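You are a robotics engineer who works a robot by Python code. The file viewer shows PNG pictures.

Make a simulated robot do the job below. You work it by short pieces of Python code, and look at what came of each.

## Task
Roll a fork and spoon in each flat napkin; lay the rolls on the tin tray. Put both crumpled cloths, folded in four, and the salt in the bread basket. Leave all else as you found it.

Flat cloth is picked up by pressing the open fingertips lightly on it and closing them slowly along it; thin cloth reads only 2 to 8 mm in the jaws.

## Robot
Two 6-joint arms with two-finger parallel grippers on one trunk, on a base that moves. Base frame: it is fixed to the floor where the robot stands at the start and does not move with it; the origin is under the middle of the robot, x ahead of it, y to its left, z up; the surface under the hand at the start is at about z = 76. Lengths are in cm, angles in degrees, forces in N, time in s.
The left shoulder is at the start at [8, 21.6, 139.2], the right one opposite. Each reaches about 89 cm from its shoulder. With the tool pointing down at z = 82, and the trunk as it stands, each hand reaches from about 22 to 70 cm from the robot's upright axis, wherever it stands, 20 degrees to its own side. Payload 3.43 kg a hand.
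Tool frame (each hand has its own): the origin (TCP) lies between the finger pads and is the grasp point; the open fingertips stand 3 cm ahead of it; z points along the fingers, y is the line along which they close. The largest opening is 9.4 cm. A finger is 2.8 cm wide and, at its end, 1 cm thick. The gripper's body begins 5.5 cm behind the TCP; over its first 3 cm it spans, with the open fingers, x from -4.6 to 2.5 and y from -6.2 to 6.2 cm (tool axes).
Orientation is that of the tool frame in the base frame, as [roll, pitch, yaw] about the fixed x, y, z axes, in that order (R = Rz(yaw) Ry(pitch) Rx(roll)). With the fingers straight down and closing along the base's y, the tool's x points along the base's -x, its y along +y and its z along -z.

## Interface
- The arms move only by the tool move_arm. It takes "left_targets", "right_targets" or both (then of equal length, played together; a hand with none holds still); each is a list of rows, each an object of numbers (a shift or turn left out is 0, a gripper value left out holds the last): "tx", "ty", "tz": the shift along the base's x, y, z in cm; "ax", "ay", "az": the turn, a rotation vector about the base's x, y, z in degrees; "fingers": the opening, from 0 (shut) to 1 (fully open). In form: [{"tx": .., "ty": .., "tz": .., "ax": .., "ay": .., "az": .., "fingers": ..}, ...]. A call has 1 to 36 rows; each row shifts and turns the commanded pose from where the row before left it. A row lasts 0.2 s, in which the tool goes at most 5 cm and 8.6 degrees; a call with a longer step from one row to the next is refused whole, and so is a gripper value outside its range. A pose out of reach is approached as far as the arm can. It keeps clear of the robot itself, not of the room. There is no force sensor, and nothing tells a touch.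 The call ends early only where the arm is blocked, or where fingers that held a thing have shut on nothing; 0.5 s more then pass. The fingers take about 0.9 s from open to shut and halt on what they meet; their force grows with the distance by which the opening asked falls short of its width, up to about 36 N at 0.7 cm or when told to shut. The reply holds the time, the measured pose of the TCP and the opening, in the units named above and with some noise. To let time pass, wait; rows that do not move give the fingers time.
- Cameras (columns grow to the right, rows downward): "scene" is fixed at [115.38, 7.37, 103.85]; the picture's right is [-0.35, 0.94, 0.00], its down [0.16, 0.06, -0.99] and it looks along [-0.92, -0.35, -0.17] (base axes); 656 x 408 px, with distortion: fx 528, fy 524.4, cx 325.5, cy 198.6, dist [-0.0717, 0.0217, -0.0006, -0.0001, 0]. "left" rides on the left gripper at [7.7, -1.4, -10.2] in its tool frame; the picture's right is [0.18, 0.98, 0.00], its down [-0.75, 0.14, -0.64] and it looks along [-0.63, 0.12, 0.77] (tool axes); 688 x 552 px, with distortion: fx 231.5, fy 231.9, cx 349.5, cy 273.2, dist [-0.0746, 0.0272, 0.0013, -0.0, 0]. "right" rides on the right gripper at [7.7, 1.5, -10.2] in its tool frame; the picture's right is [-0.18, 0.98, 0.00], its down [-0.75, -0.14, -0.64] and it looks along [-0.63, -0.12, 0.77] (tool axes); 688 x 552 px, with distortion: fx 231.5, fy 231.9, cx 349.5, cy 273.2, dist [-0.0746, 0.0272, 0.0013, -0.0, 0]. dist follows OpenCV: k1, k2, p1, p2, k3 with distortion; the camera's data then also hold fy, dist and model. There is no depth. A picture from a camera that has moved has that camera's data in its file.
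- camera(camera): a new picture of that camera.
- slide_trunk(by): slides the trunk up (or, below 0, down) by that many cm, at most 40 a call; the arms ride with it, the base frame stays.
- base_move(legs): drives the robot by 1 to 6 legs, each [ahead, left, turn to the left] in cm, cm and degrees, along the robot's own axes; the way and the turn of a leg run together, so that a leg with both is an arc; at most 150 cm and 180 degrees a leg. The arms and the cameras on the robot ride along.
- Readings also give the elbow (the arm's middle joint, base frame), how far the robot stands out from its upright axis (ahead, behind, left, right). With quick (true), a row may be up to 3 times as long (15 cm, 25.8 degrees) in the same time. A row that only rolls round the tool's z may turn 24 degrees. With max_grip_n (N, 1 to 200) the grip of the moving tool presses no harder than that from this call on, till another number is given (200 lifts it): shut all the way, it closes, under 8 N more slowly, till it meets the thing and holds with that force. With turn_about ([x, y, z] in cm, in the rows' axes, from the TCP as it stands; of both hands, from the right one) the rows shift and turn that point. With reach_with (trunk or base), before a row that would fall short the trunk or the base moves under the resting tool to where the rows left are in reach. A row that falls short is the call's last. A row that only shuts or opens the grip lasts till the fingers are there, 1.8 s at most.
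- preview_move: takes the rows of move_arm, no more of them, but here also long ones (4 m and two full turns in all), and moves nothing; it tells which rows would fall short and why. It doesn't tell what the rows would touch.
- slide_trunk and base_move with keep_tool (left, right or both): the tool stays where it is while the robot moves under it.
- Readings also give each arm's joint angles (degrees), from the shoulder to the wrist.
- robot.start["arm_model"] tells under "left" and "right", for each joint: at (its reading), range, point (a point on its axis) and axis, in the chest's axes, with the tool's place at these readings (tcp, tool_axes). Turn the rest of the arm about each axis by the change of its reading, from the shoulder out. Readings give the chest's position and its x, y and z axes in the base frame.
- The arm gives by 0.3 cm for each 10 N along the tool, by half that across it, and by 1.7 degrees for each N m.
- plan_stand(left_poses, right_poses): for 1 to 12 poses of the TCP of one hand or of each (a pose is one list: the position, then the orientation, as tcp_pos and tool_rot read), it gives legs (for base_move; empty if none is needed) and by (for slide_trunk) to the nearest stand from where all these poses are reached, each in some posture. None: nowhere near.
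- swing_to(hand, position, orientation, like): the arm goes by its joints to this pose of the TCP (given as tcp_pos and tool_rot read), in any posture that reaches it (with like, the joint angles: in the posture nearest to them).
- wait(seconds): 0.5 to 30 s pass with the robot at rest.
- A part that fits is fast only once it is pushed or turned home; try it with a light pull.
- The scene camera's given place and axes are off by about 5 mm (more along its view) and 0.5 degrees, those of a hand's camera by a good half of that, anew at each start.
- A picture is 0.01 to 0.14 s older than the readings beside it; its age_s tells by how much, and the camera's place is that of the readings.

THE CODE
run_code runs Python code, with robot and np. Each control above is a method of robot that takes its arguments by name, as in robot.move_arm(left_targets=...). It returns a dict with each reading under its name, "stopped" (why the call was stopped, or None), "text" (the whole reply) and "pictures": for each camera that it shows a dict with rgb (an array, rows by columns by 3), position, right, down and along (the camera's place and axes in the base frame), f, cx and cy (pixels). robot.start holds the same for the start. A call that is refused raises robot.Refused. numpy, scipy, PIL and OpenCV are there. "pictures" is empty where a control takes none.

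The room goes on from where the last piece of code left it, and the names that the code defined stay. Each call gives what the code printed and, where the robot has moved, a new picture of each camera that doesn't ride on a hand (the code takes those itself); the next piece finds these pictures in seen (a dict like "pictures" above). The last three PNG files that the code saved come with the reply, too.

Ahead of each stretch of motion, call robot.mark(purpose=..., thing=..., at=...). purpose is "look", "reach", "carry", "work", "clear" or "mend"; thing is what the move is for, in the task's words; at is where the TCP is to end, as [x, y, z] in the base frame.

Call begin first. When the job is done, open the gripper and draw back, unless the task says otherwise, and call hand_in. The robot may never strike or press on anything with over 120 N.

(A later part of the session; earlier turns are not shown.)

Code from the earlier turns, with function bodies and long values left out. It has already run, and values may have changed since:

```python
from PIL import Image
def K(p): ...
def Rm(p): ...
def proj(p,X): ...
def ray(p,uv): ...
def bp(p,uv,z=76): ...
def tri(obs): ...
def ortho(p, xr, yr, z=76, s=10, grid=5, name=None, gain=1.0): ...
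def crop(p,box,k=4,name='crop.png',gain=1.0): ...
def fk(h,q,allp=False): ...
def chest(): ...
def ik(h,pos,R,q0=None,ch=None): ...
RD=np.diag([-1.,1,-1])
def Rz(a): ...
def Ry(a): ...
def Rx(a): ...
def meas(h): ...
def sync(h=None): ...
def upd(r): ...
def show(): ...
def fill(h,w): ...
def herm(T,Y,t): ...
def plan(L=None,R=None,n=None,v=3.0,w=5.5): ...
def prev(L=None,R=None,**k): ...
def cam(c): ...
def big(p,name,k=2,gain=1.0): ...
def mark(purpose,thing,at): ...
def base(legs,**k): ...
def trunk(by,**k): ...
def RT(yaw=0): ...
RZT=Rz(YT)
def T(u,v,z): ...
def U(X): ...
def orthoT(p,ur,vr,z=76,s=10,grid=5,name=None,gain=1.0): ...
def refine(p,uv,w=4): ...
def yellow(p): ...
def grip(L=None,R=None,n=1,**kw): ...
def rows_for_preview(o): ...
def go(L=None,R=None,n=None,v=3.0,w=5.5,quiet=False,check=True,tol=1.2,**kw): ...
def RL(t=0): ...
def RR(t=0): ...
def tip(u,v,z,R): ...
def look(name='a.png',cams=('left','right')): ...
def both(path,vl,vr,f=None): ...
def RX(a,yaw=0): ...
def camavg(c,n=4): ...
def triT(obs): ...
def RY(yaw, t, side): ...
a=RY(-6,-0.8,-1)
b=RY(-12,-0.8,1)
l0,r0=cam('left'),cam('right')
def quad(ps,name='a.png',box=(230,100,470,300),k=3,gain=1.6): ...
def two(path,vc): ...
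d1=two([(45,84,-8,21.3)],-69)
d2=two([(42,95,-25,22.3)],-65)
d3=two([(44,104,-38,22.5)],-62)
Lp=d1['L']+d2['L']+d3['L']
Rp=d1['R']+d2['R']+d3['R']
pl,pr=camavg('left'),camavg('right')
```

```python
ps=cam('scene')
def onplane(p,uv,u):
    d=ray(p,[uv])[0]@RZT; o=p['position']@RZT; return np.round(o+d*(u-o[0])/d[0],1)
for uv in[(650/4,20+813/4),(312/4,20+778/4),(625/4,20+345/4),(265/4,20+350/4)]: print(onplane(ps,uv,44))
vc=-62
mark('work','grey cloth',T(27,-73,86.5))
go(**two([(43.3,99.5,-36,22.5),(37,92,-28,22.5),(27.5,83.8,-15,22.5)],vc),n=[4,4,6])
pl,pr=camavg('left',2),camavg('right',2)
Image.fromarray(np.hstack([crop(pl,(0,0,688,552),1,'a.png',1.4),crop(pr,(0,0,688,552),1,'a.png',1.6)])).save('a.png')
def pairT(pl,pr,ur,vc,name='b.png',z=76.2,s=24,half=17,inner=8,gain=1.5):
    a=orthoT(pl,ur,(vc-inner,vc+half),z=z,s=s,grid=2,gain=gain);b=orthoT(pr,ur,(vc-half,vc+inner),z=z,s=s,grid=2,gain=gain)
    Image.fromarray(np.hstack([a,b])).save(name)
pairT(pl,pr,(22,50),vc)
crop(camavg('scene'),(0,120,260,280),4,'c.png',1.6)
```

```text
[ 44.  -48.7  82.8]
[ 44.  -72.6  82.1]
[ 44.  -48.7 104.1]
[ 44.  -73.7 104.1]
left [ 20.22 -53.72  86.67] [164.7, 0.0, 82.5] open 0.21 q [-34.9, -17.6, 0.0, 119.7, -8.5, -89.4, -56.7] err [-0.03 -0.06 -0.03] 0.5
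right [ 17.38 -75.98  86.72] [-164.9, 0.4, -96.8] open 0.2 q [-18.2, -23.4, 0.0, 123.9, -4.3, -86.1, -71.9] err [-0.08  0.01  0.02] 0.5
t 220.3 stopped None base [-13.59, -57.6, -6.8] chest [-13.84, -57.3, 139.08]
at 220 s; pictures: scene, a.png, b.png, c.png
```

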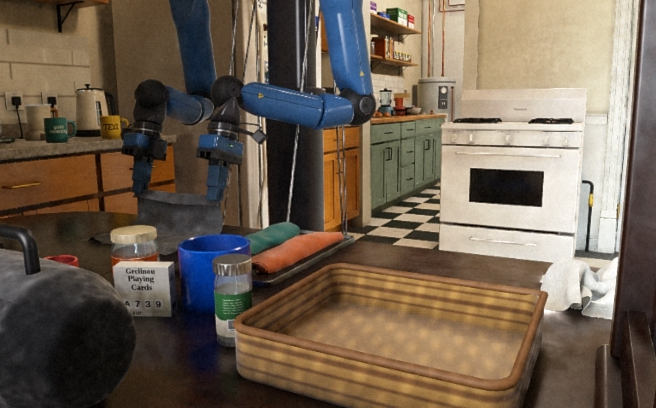

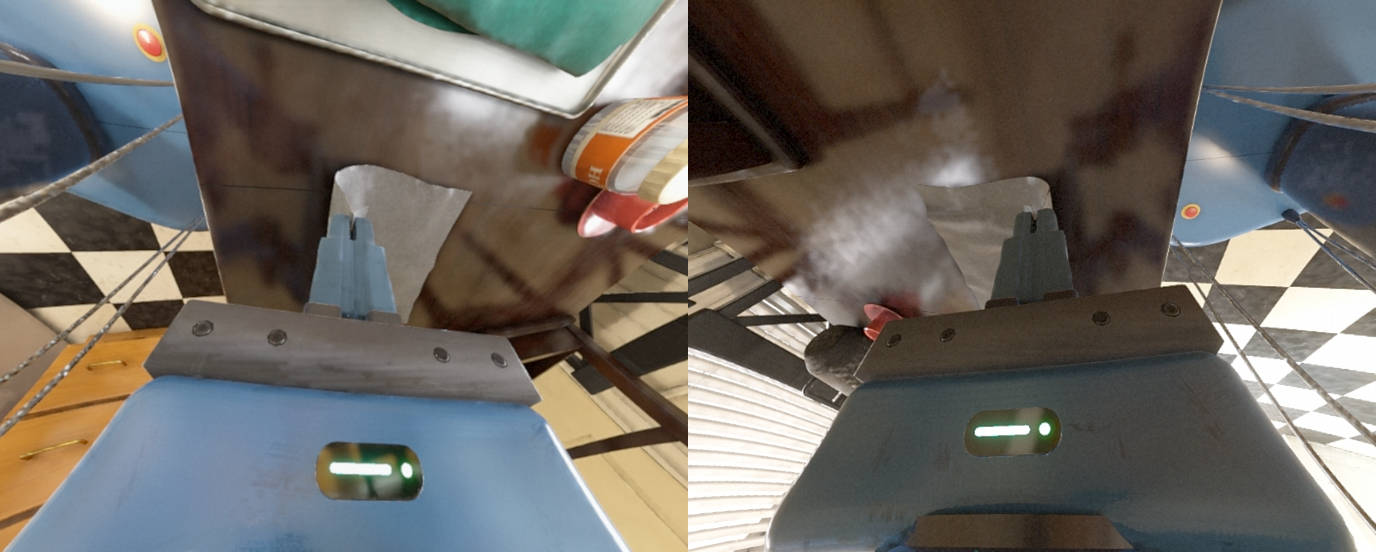

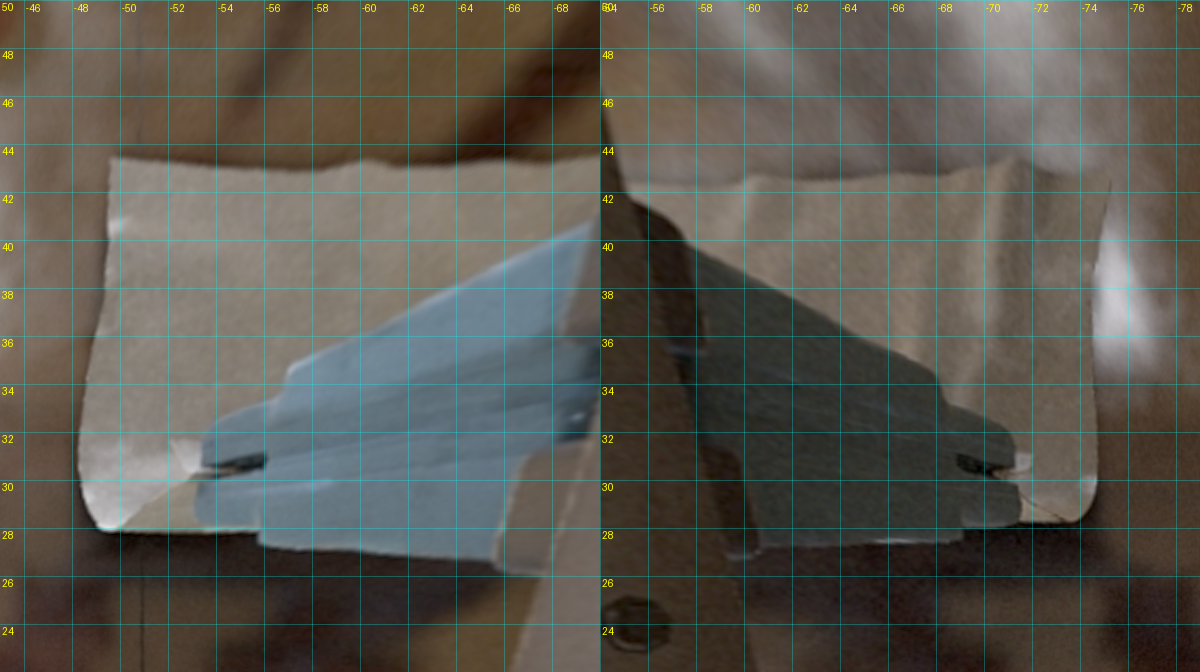

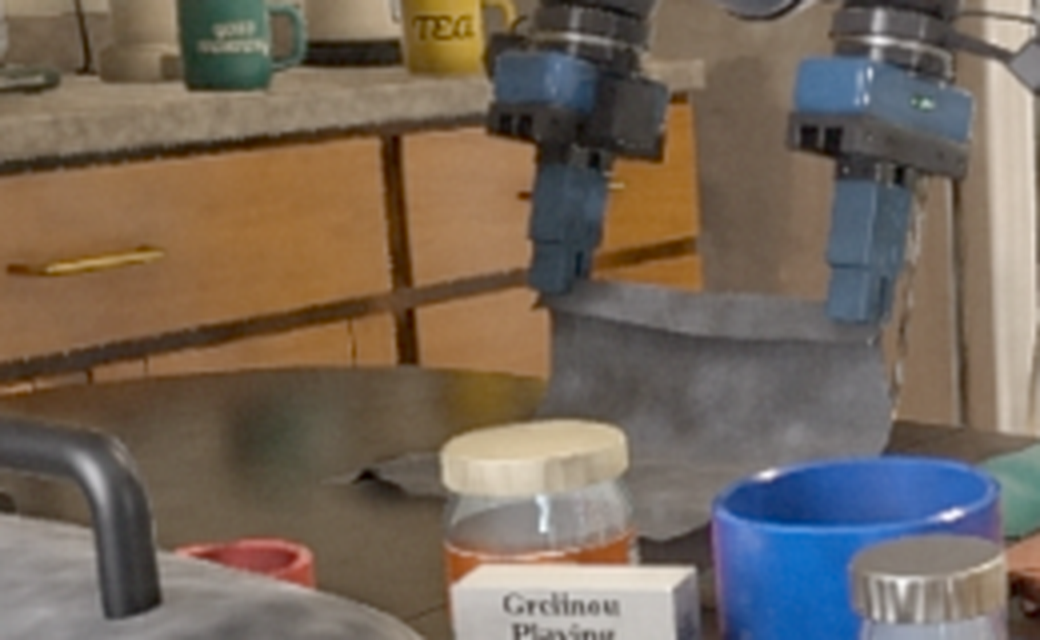

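```python
vc=-62.2
mark('work','grey cloth',T(39,-73.4,79.6))
go(**two([(32.5,84,-15,22.6),(37.5,81.5,-15,22.6),(40.0,78.3,-13,22.6),(39.6,76.9,-8,22.6)],vc),n=[4,3,3,3])
pl,pr=camavg('left',2),camavg('right',2)
Image.fromarray(np.hstack([crop(pl,(0,0,688,552),1,'a.png',1.4),crop(pr,(0,0,688,552),1,'a.png',1.6)])).save('a.png')
pairT(pl,pr,(26,48),vc,z=76.3,s=34,inner=0)
crop(camavg('scene'),(0,150,230,280),5,'c.png',1.6)
```

```text
left [ 32.65 -55.37  79.85] [172.2, 0.3, 82.9] open 0.21 q [-21.9, 3.7, 0.0, 87.6, -2.6, -83.9, -68.4] err [ 0.06 -0.02 -0.02] 0.4
right [ 29.8  -77.76  79.86] [-171.9, 0.2, -97.2] open 0.2 q [-10.2, -0.3, 0.0, 92.2, -1.4, -83.9, -79.2] err [ 0.    0.02 -0.01] 0.2
t 223.3 stopped None base [-13.59, -57.6, -6.8] chest [-13.79, -57.29, 139.07]
at 223 s; pictures: scene, a.png, b.png, c.png
```

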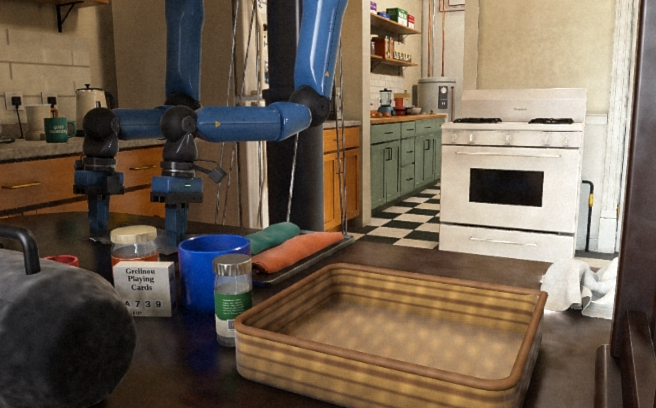

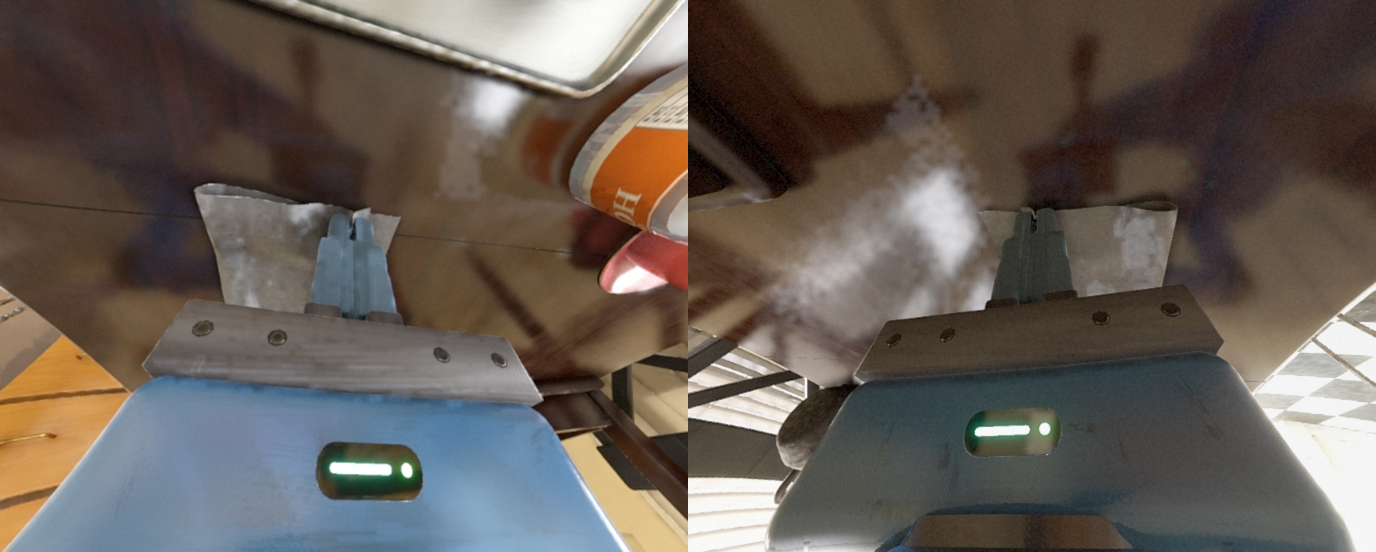

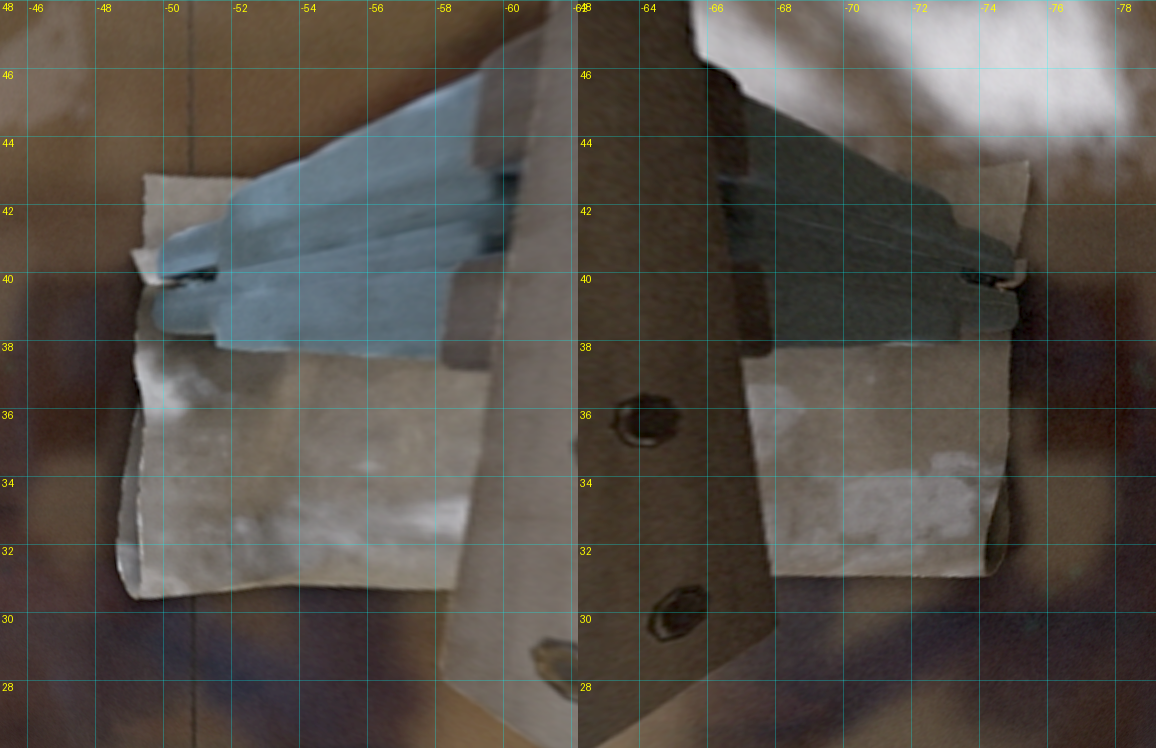

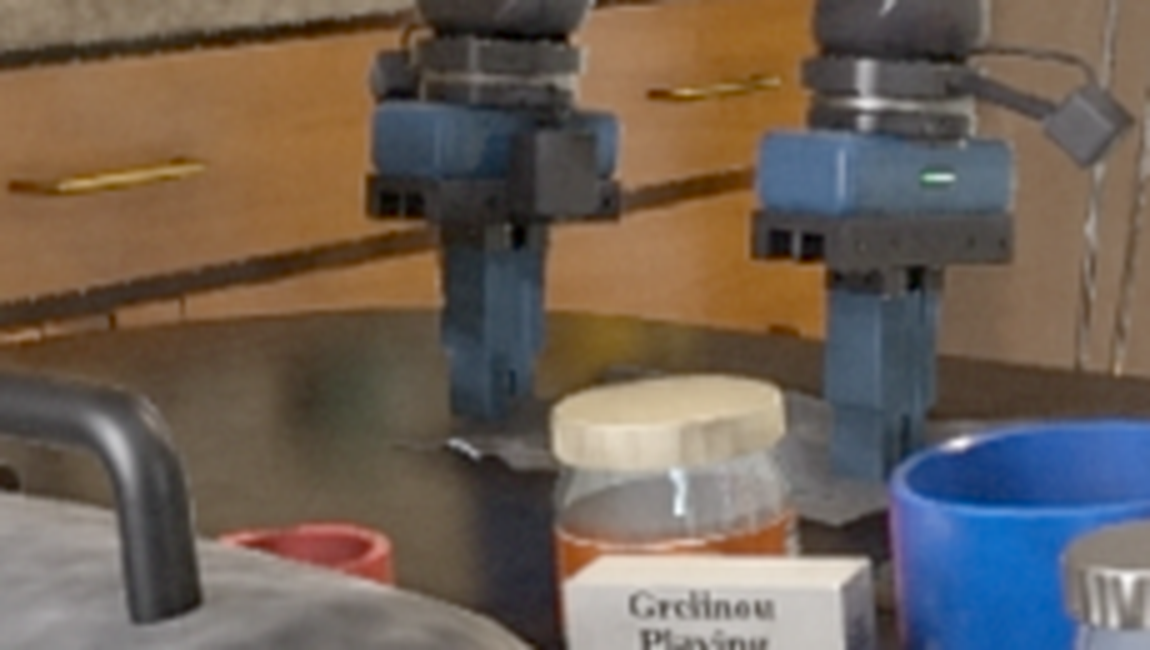

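```python
mark('clear','grey cloth',T(37,-73,86))
go(**two([(40.0,76.6,-2,22.6,1.0),(41.2,76.6,0,22.6,3.4)],vc),n=[3,4],quiet=True)
go(L=[(T(41,-50.7,83),),(T(35,-51,88),RT(-60))],R=[(T(41,-73.7,83),),(T(35,-73.5,88),RT(60))],n=[3,5])
pl,pr=camavg('left',2),camavg('right',2)
Image.fromarray(np.hstack([crop(pl,(0,0,688,552),1,'a.png',1.4),crop(pr,(0,0,688,552),1,'a.png',1.6)])).save('a.png')
pairT(pl,pr,(26,48),vc,z=76.3,s=26,inner=6)
crop(camavg('scene'),(0,150,230,280),5,'c.png',1.6)
```

```text
left [ 28.43 -54.93  87.95] [-179.8, 0.3, 112.7] open 3.36 q [-22.8, 2.1, 0.0, 104.4, 0.3, -106.3, -37.7] err [ 0.    0.   -0.05] 0.4
right [ 25.58 -77.29  87.96] [179.9, 0.3, -127.4] open 3.42 q [-10.5, -1.9, 0.0, 108.9, 0.3, -106.8, -48.8] err [-0.07 -0.03 -0.04] 0.4
t 227.4 stopped None base [-13.59, -57.6, -6.8] chest [-13.79, -57.29, 139.08]
at 227 s; pictures: scene, a.png, b.png, c.png
```

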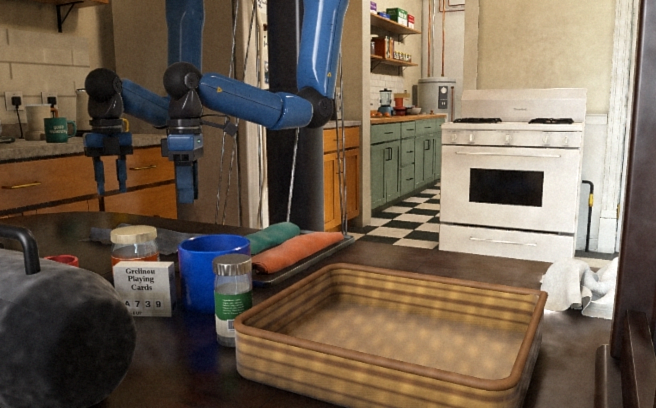

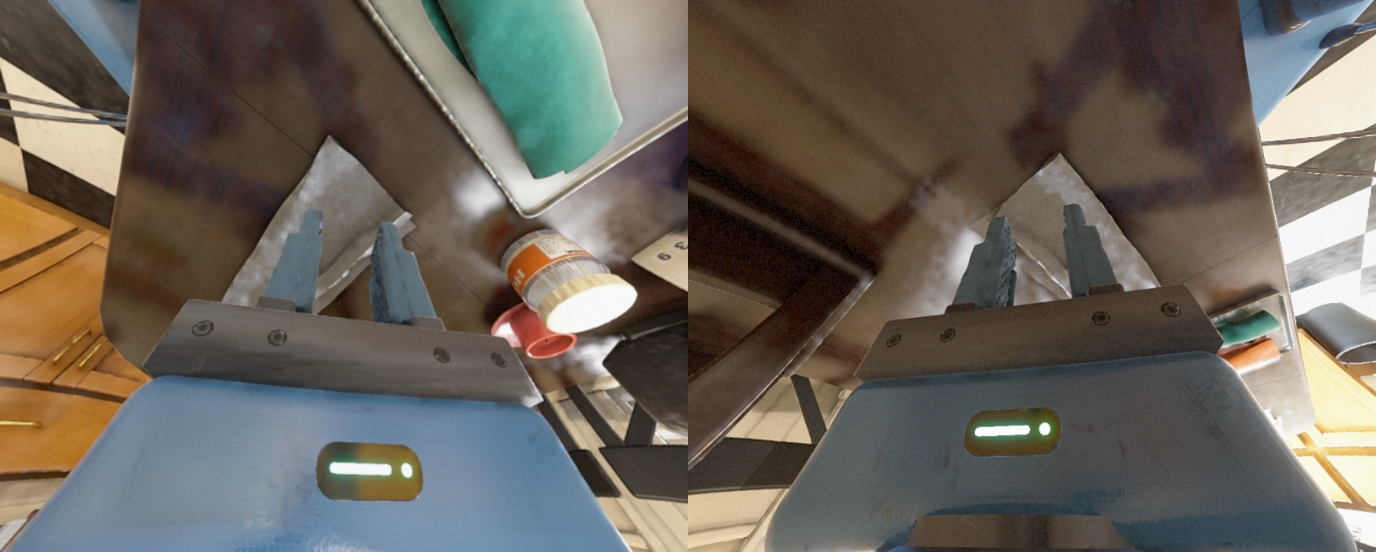

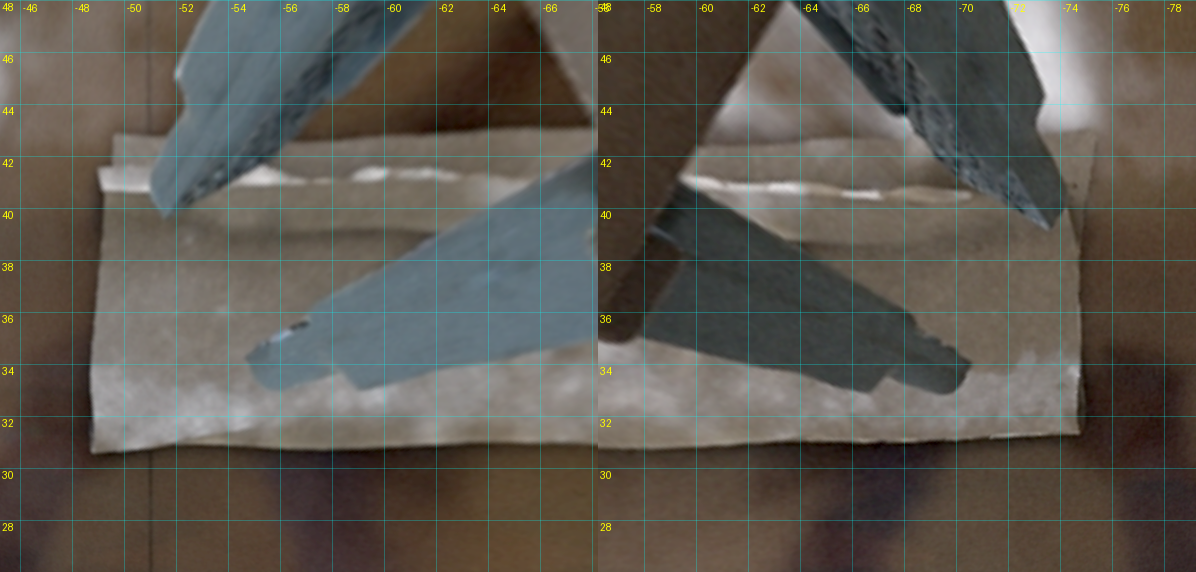

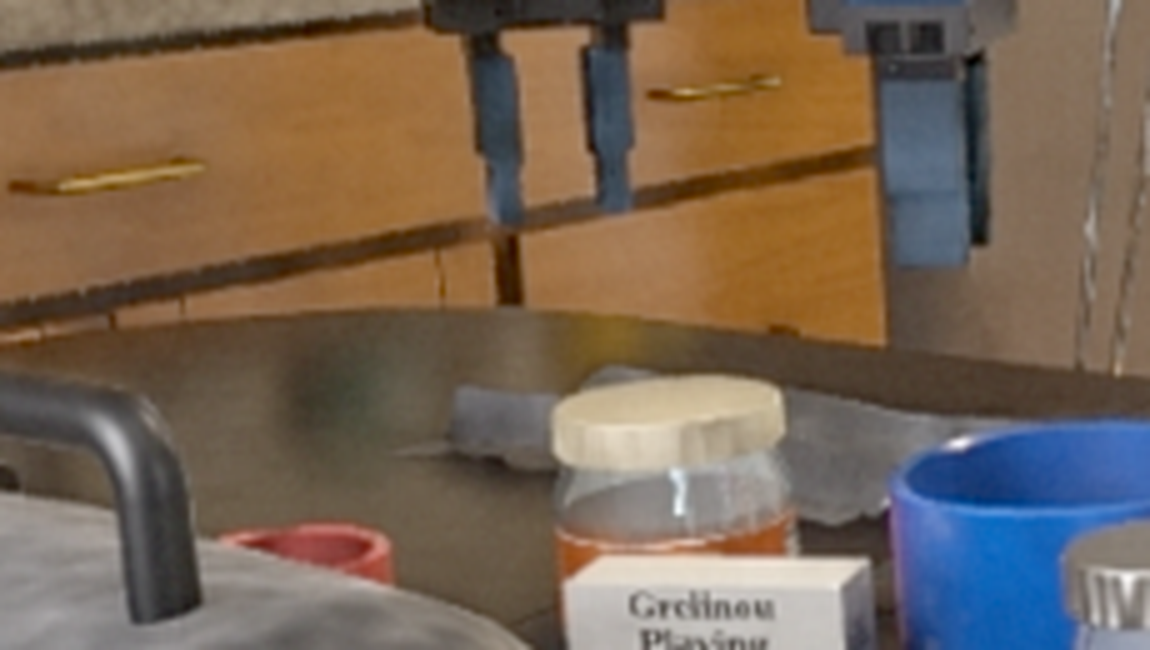

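```python
mark('reach','grey cloth',T(36.2,-73.1,79))
go(R=[tip(36.2,-73.1,79,RX(2))+(3.8,),tip(36.2,-73.1,77.2,RX(2))],L=[(T(33,-38,90),RT(-45)),(T(32,-33,90),RT(-40))],n=[8,2],w=7,quiet=True)
r0=camavg('right',2)
orthoT(r0,(28,46),(-80,-64),z=76.2,s=45,grid=1,name='b.png',gain=1.6)
```

```text
at 230 s; pictures: scene, b.png
```

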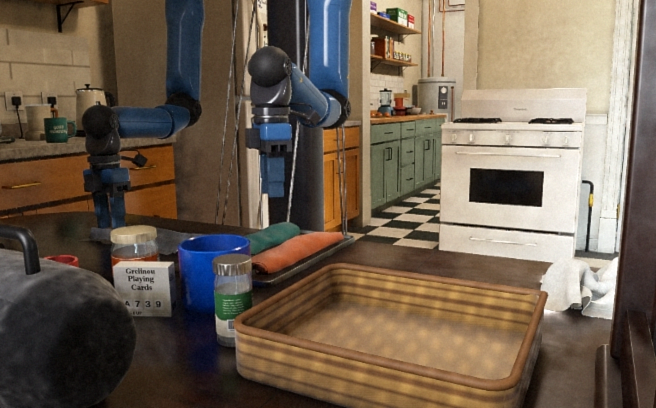

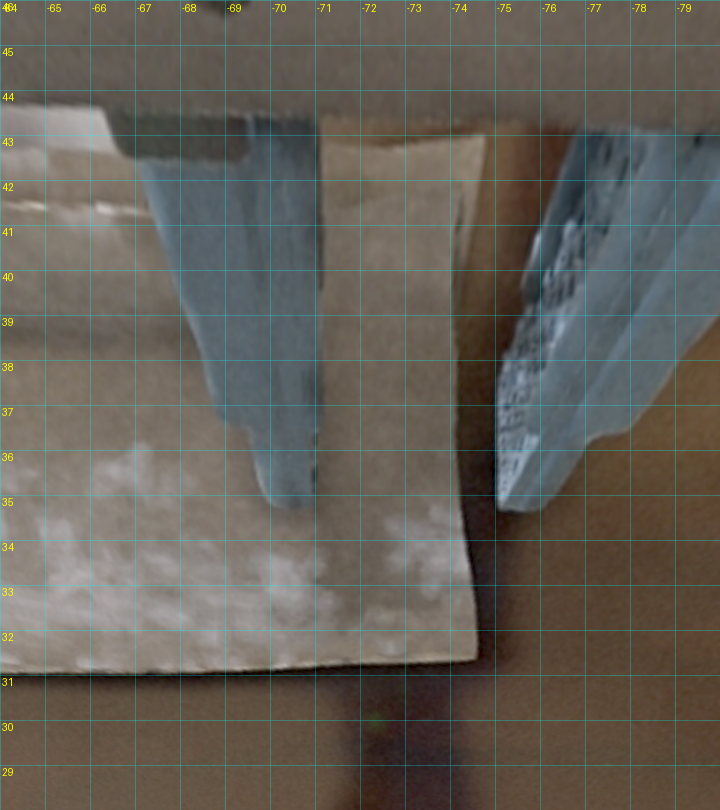

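```python
go(R=[tip(36.2,-72.55,76.7,RX(1.8)),tip(36.2,-72.5,75.88,RX(1.8))],n=[2,2])
r0=cam('right')
grip(R=0,n=3,max_grip_n=25)
r1=cam('right')
Image.fromarray(np.hstack([crop(p,(210,20,440,300),3,'a.png',1.6) for p in(r0,r1)])).save('a.png')
crop(camavg('scene'),(40,180,190,270),8,'c.png',1.6)
```

```text
left [ 27.62 -36.7   89.99] [-179.8, 0.2, 132.7] open 3.36 q [7.0, -5.8, 0.0, 116.6, 0.3, -110.9, -47.6] err [-0.06  0.   -0.01] 0.3
right [ 26.89 -76.53  79.12] [178.3, 0.1, 172.7] open 3.72 q [-10.7, -0.3, 0.0, 91.2, 1.7, -90.5, 11.4] err [-0.06 -0.02  0.24] 0.2
t 231.9 stopped None base [-13.6, -57.6, -6.8] chest [-13.88, -57.27, 139.08]
grip 3.36 0.4 None
at 234 s; pictures: scene, a.png, c.png
```

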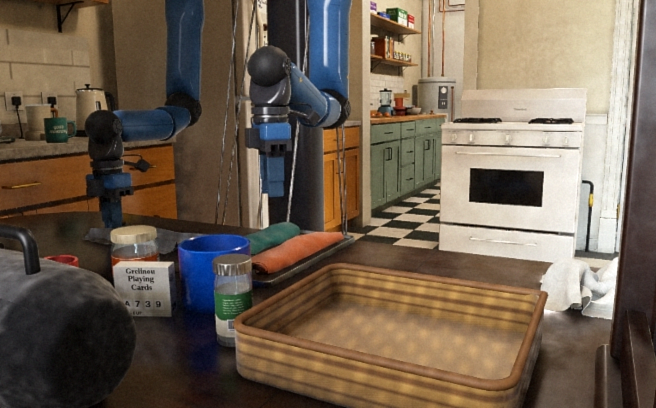

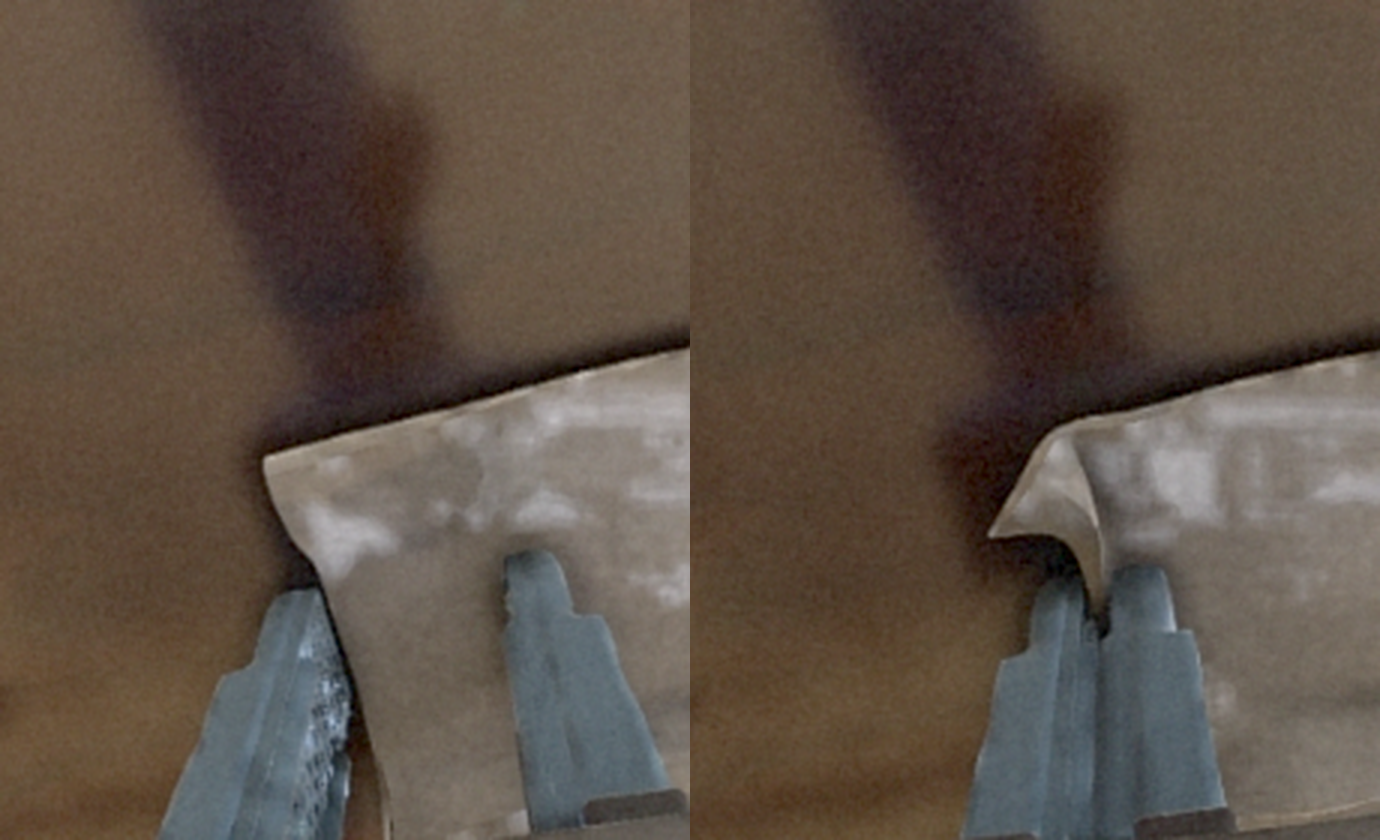

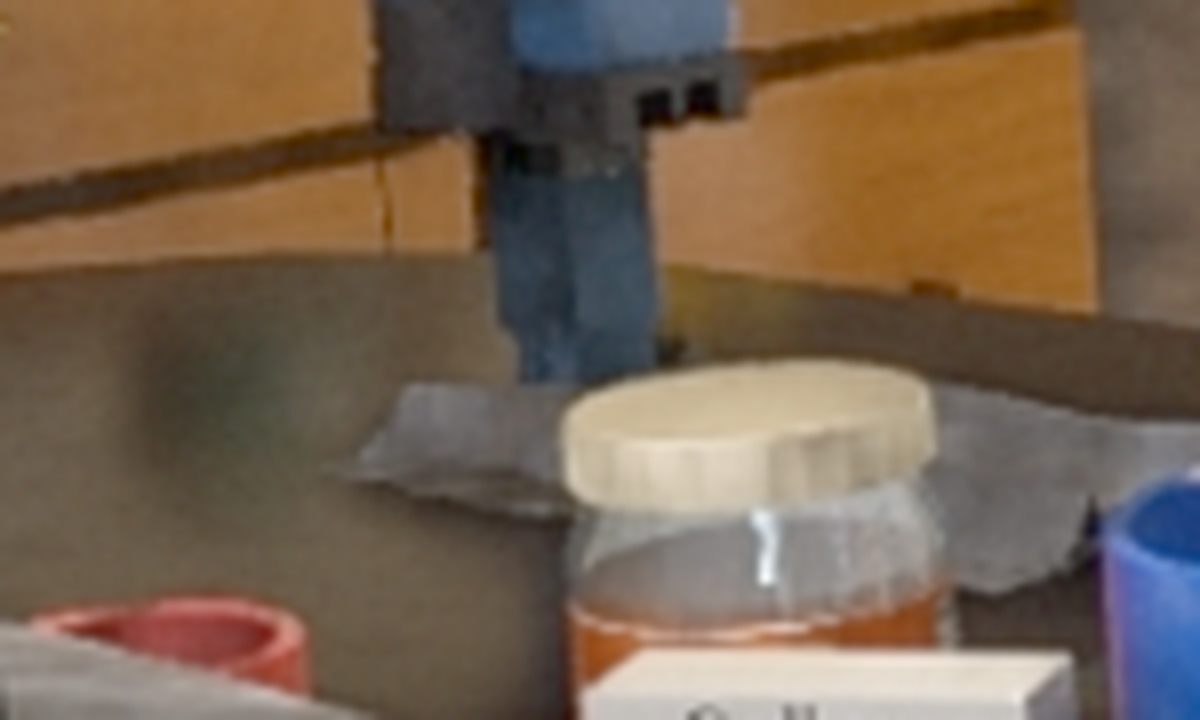

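```python
mark('work','grey cloth',T(36.2,-50.5,80))
go(R=[tip(36.2,-70,81.5,RX(-3)),tip(36.2,-63,85,RX(-12))],n=[4,4])
pl,pr=camavg('left',2),camavg('right',2)
Image.fromarray(np.hstack([crop(pl,(0,0,688,552),1,'a.png',1.4),crop(pr,(0,0,688,552),1,'a.png',1.6)])).save('a.png')
crop(camavg('scene'),(60,150,260,270),6,'c.png',1.6)
orthoT(pr,(26,48),(-72,-44),z=76.2,s=35,grid=2,name='b.png',gain=1.6)
```

```text
left [ 27.65 -36.7   89.99] [-179.8, 0.1, 132.7] open 3.36 q [7.0, -5.7, 0.0, 116.6, 0.2, -110.9, -47.6] err [-0.03  0.   -0.01] 0.3
right [ 28.11 -66.34  87.94] [-168.1, 0.4, 172.9] open 0.4 q [-32.1, 8.7, 0.0, 95.5, -10.9, -110.0, 29.3] err [-0.1   0.03  0.01] 0.4
t 235.8 stopped None base [-13.59, -57.6, -6.8] chest [-13.82, -57.27, 139.08]
at 236 s; pictures: scene, a.png, c.png, b.png
```

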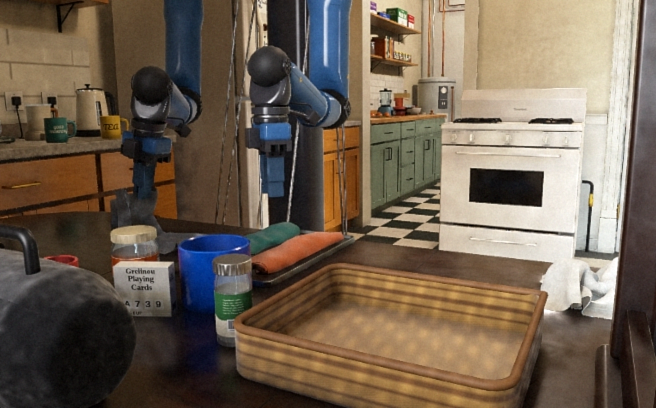

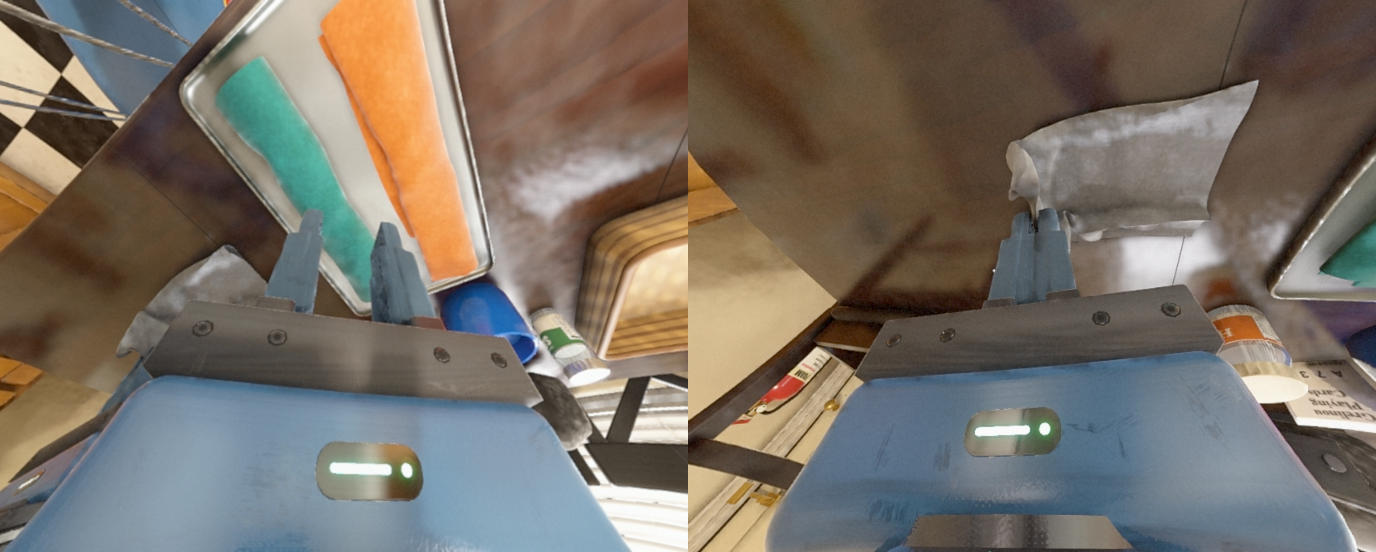

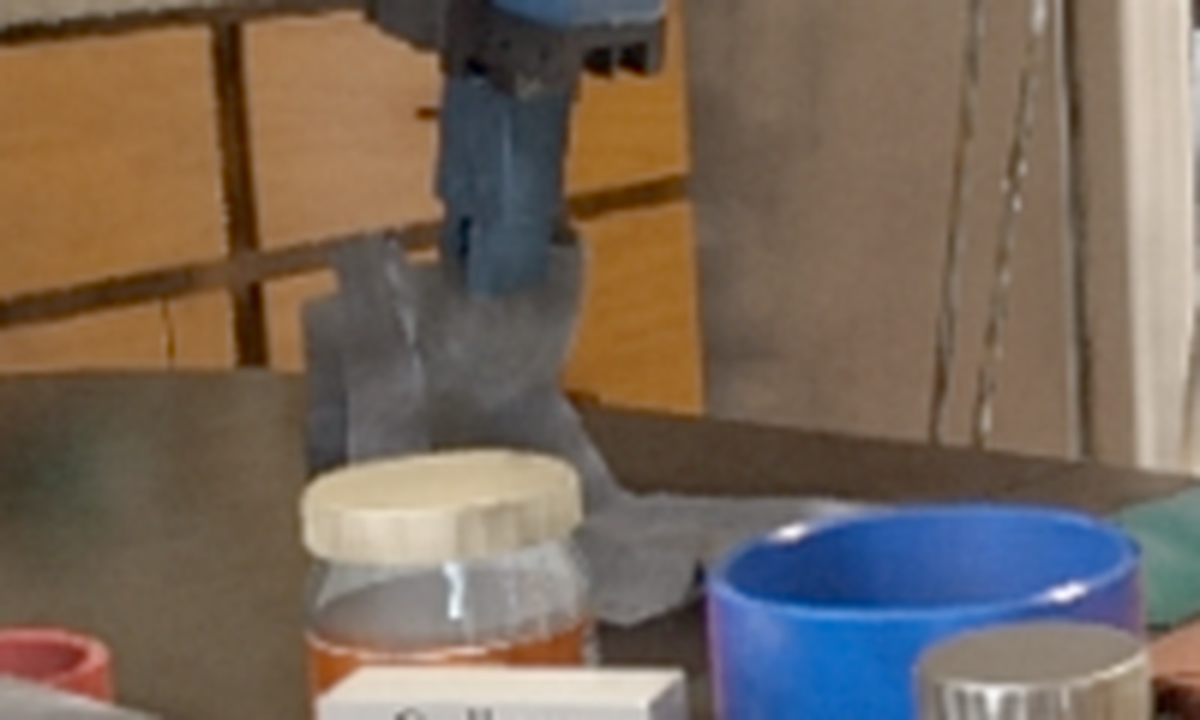

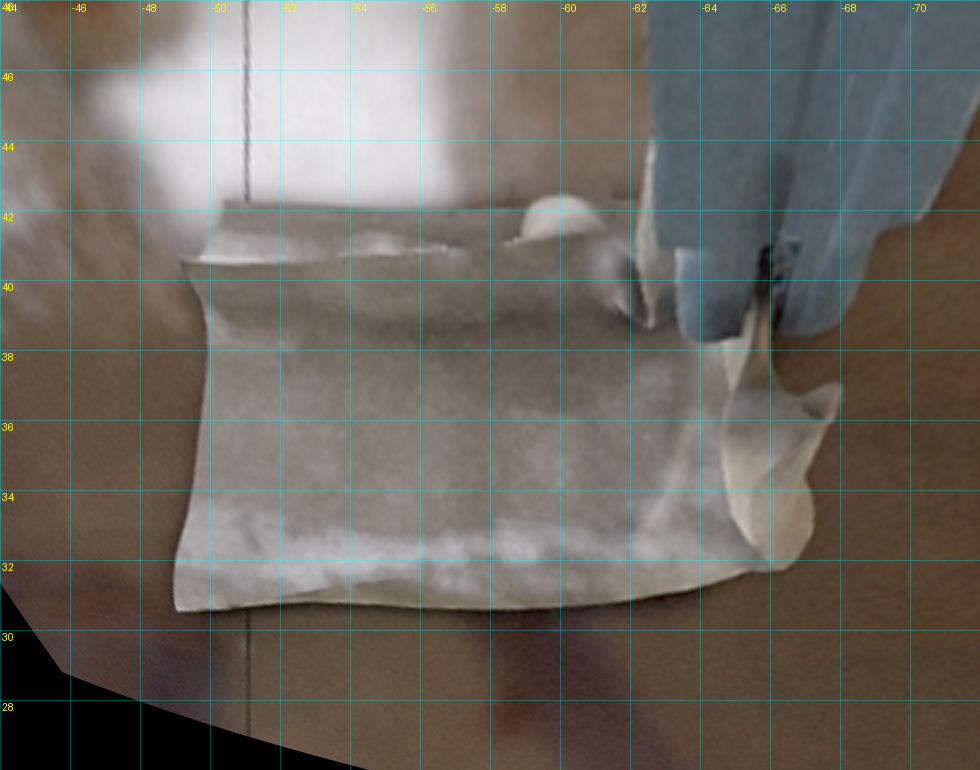

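```python
go(R=[tip(36.2,-56,82.8,RX(-22)),tip(36.2,-52.3,78.3,RX(-28))],L=[(T(32,-26,90),RT(-30)),(T(32,-22,90),RT(-25))],n=[4,5])
pl,pr=camavg('left',2),camavg('right',2)
Image.fromarray(np.hstack([crop(pl,(0,0,688,552),1,'a.png',1.4),crop(pr,(0,0,688,552),1,'a.png',1.6)])).save('a.png')
crop(camavg('scene'),(60,150,260,270),6,'c.png',1.6)
orthoT(pr,(26,48),(-72,-44),z=76.6,s=35,grid=2,name='b.png',gain=1.6)
```

```text
left [ 29.01 -25.75  89.99] [-179.8, 0.1, 147.5] open 3.36 q [25.6, -0.8, 0.0, 111.4, 0.2, -110.7, -51.4] err [-0.03  0.04 -0.01] 0.5
right [ 29.56 -54.98  80.96] [-152.0, 0.2, 172.8] open 0.39 q [-47.9, 31.1, 0.0, 45.7, -18.5, -97.9, 49.3] err [-0.07 -0.    0.01] 0.2
t 237.8 stopped None base [-13.59, -57.6, -6.8] chest [-13.8, -57.28, 139.08]
at 238 s; pictures: scene, a.png, c.png, b.png
```

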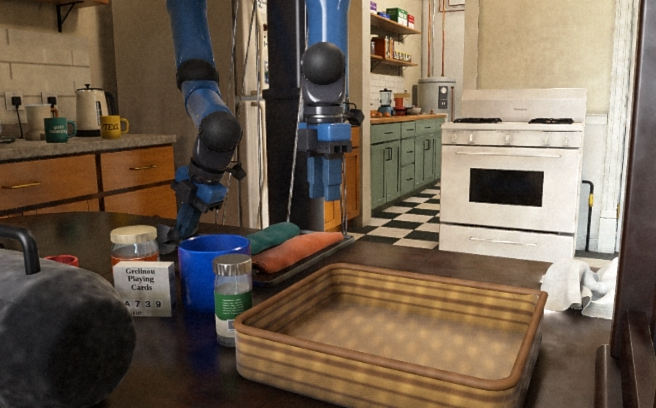

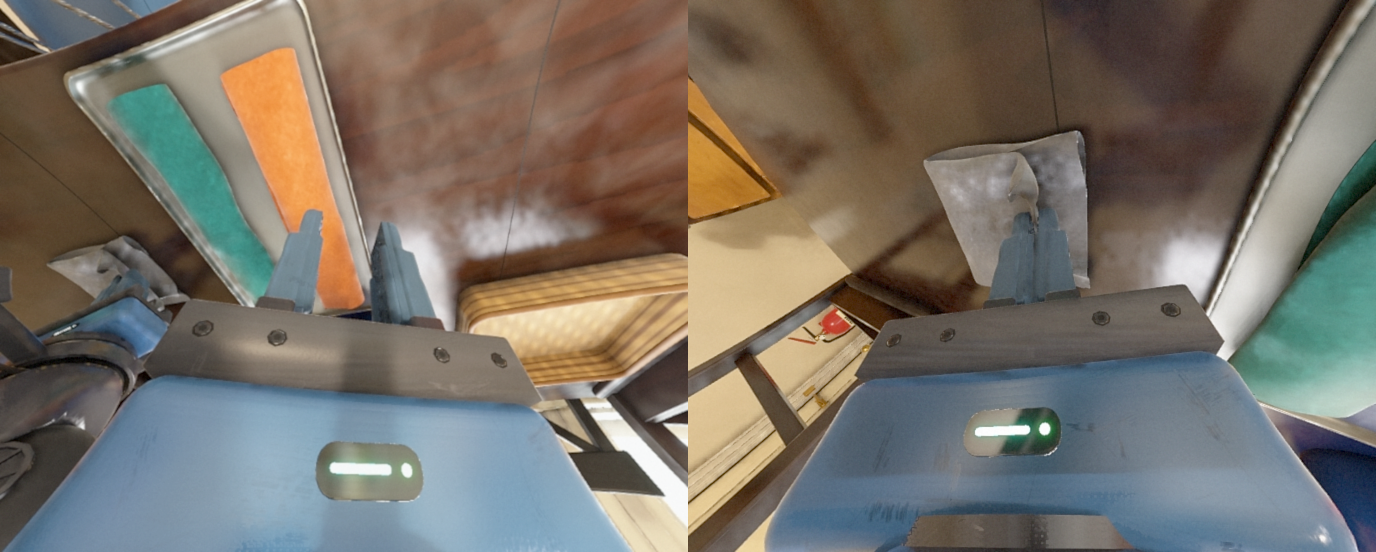

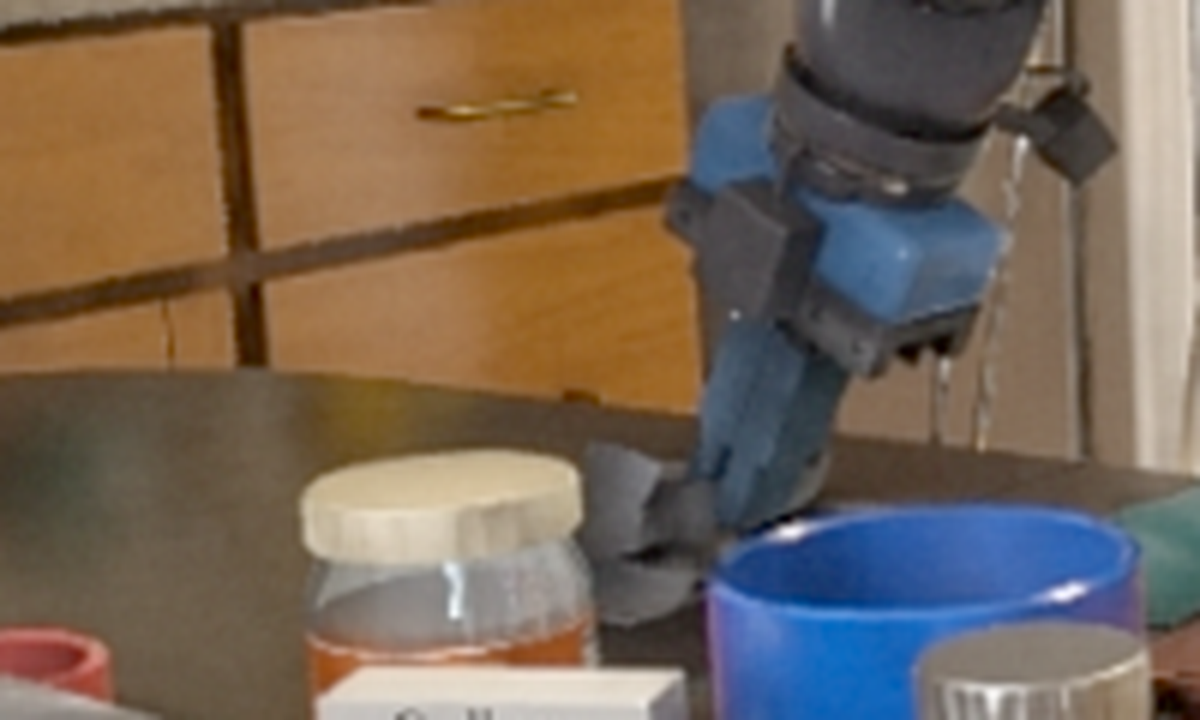

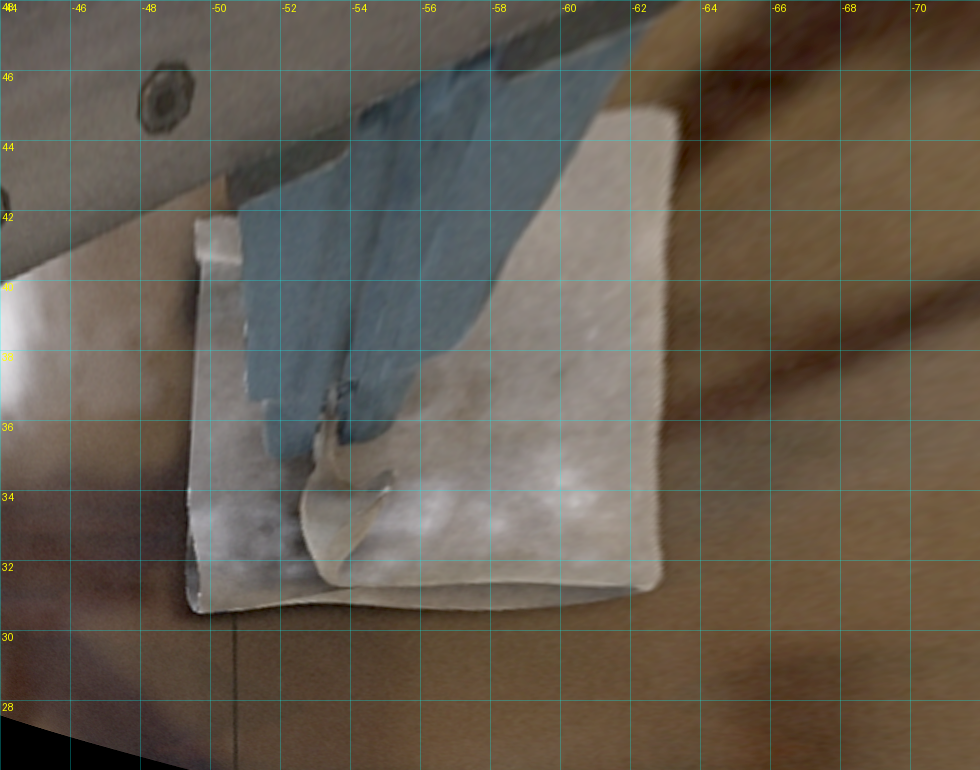

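```python
go(R=[tip(36.1,-51.9,77.5,RX(-26))],n=[2],quiet=True)
mark('clear','grey cloth',T(34,-55,87))
grip(R=1.6)
go(R=[tip(36.1,-49.8,77.4,RX(-12))+(1.8,),tip(36.1,-47.3,77.7,RX(-3))+(2.0,),(T(35.5,-47.5,85),RT(0),2.6),(T(33,-57,87),RT(0),4.0)],n=[3,3,3,4])
pl,pr=camavg('left',2),camavg('right',2)
big(pr,'a.png',gain=1.5)
crop(camavg('scene'),(60,150,260,270),6,'c.png',1.6)
orthoT(pr,(26,48),(-70,-42),z=77,s=35,grid=2,name='b.png',gain=1.6)
```

```text
grip 3.36 1.59 None
left [ 29.03 -25.75  89.98] [-179.8, 0.1, 147.4] open 3.36 q [25.6, -0.8, 0.0, 111.4, 0.2, -110.7, -51.4] err [-0.01  0.04 -0.02] 0.5
right [ 25.63 -60.64  87.01] [179.7, 0.4, 172.8] open 3.99 q [-35.8, 5.4, 0.0, 98.8, 0.0, -103.6, 36.4] err [-0.07  0.    0.01] 0.5
t 242.6 stopped None base [-13.59, -57.6, -6.8] chest [-13.81, -57.26, 139.08]
at 243 s; pictures: scene, a.png, c.png, b.png
```

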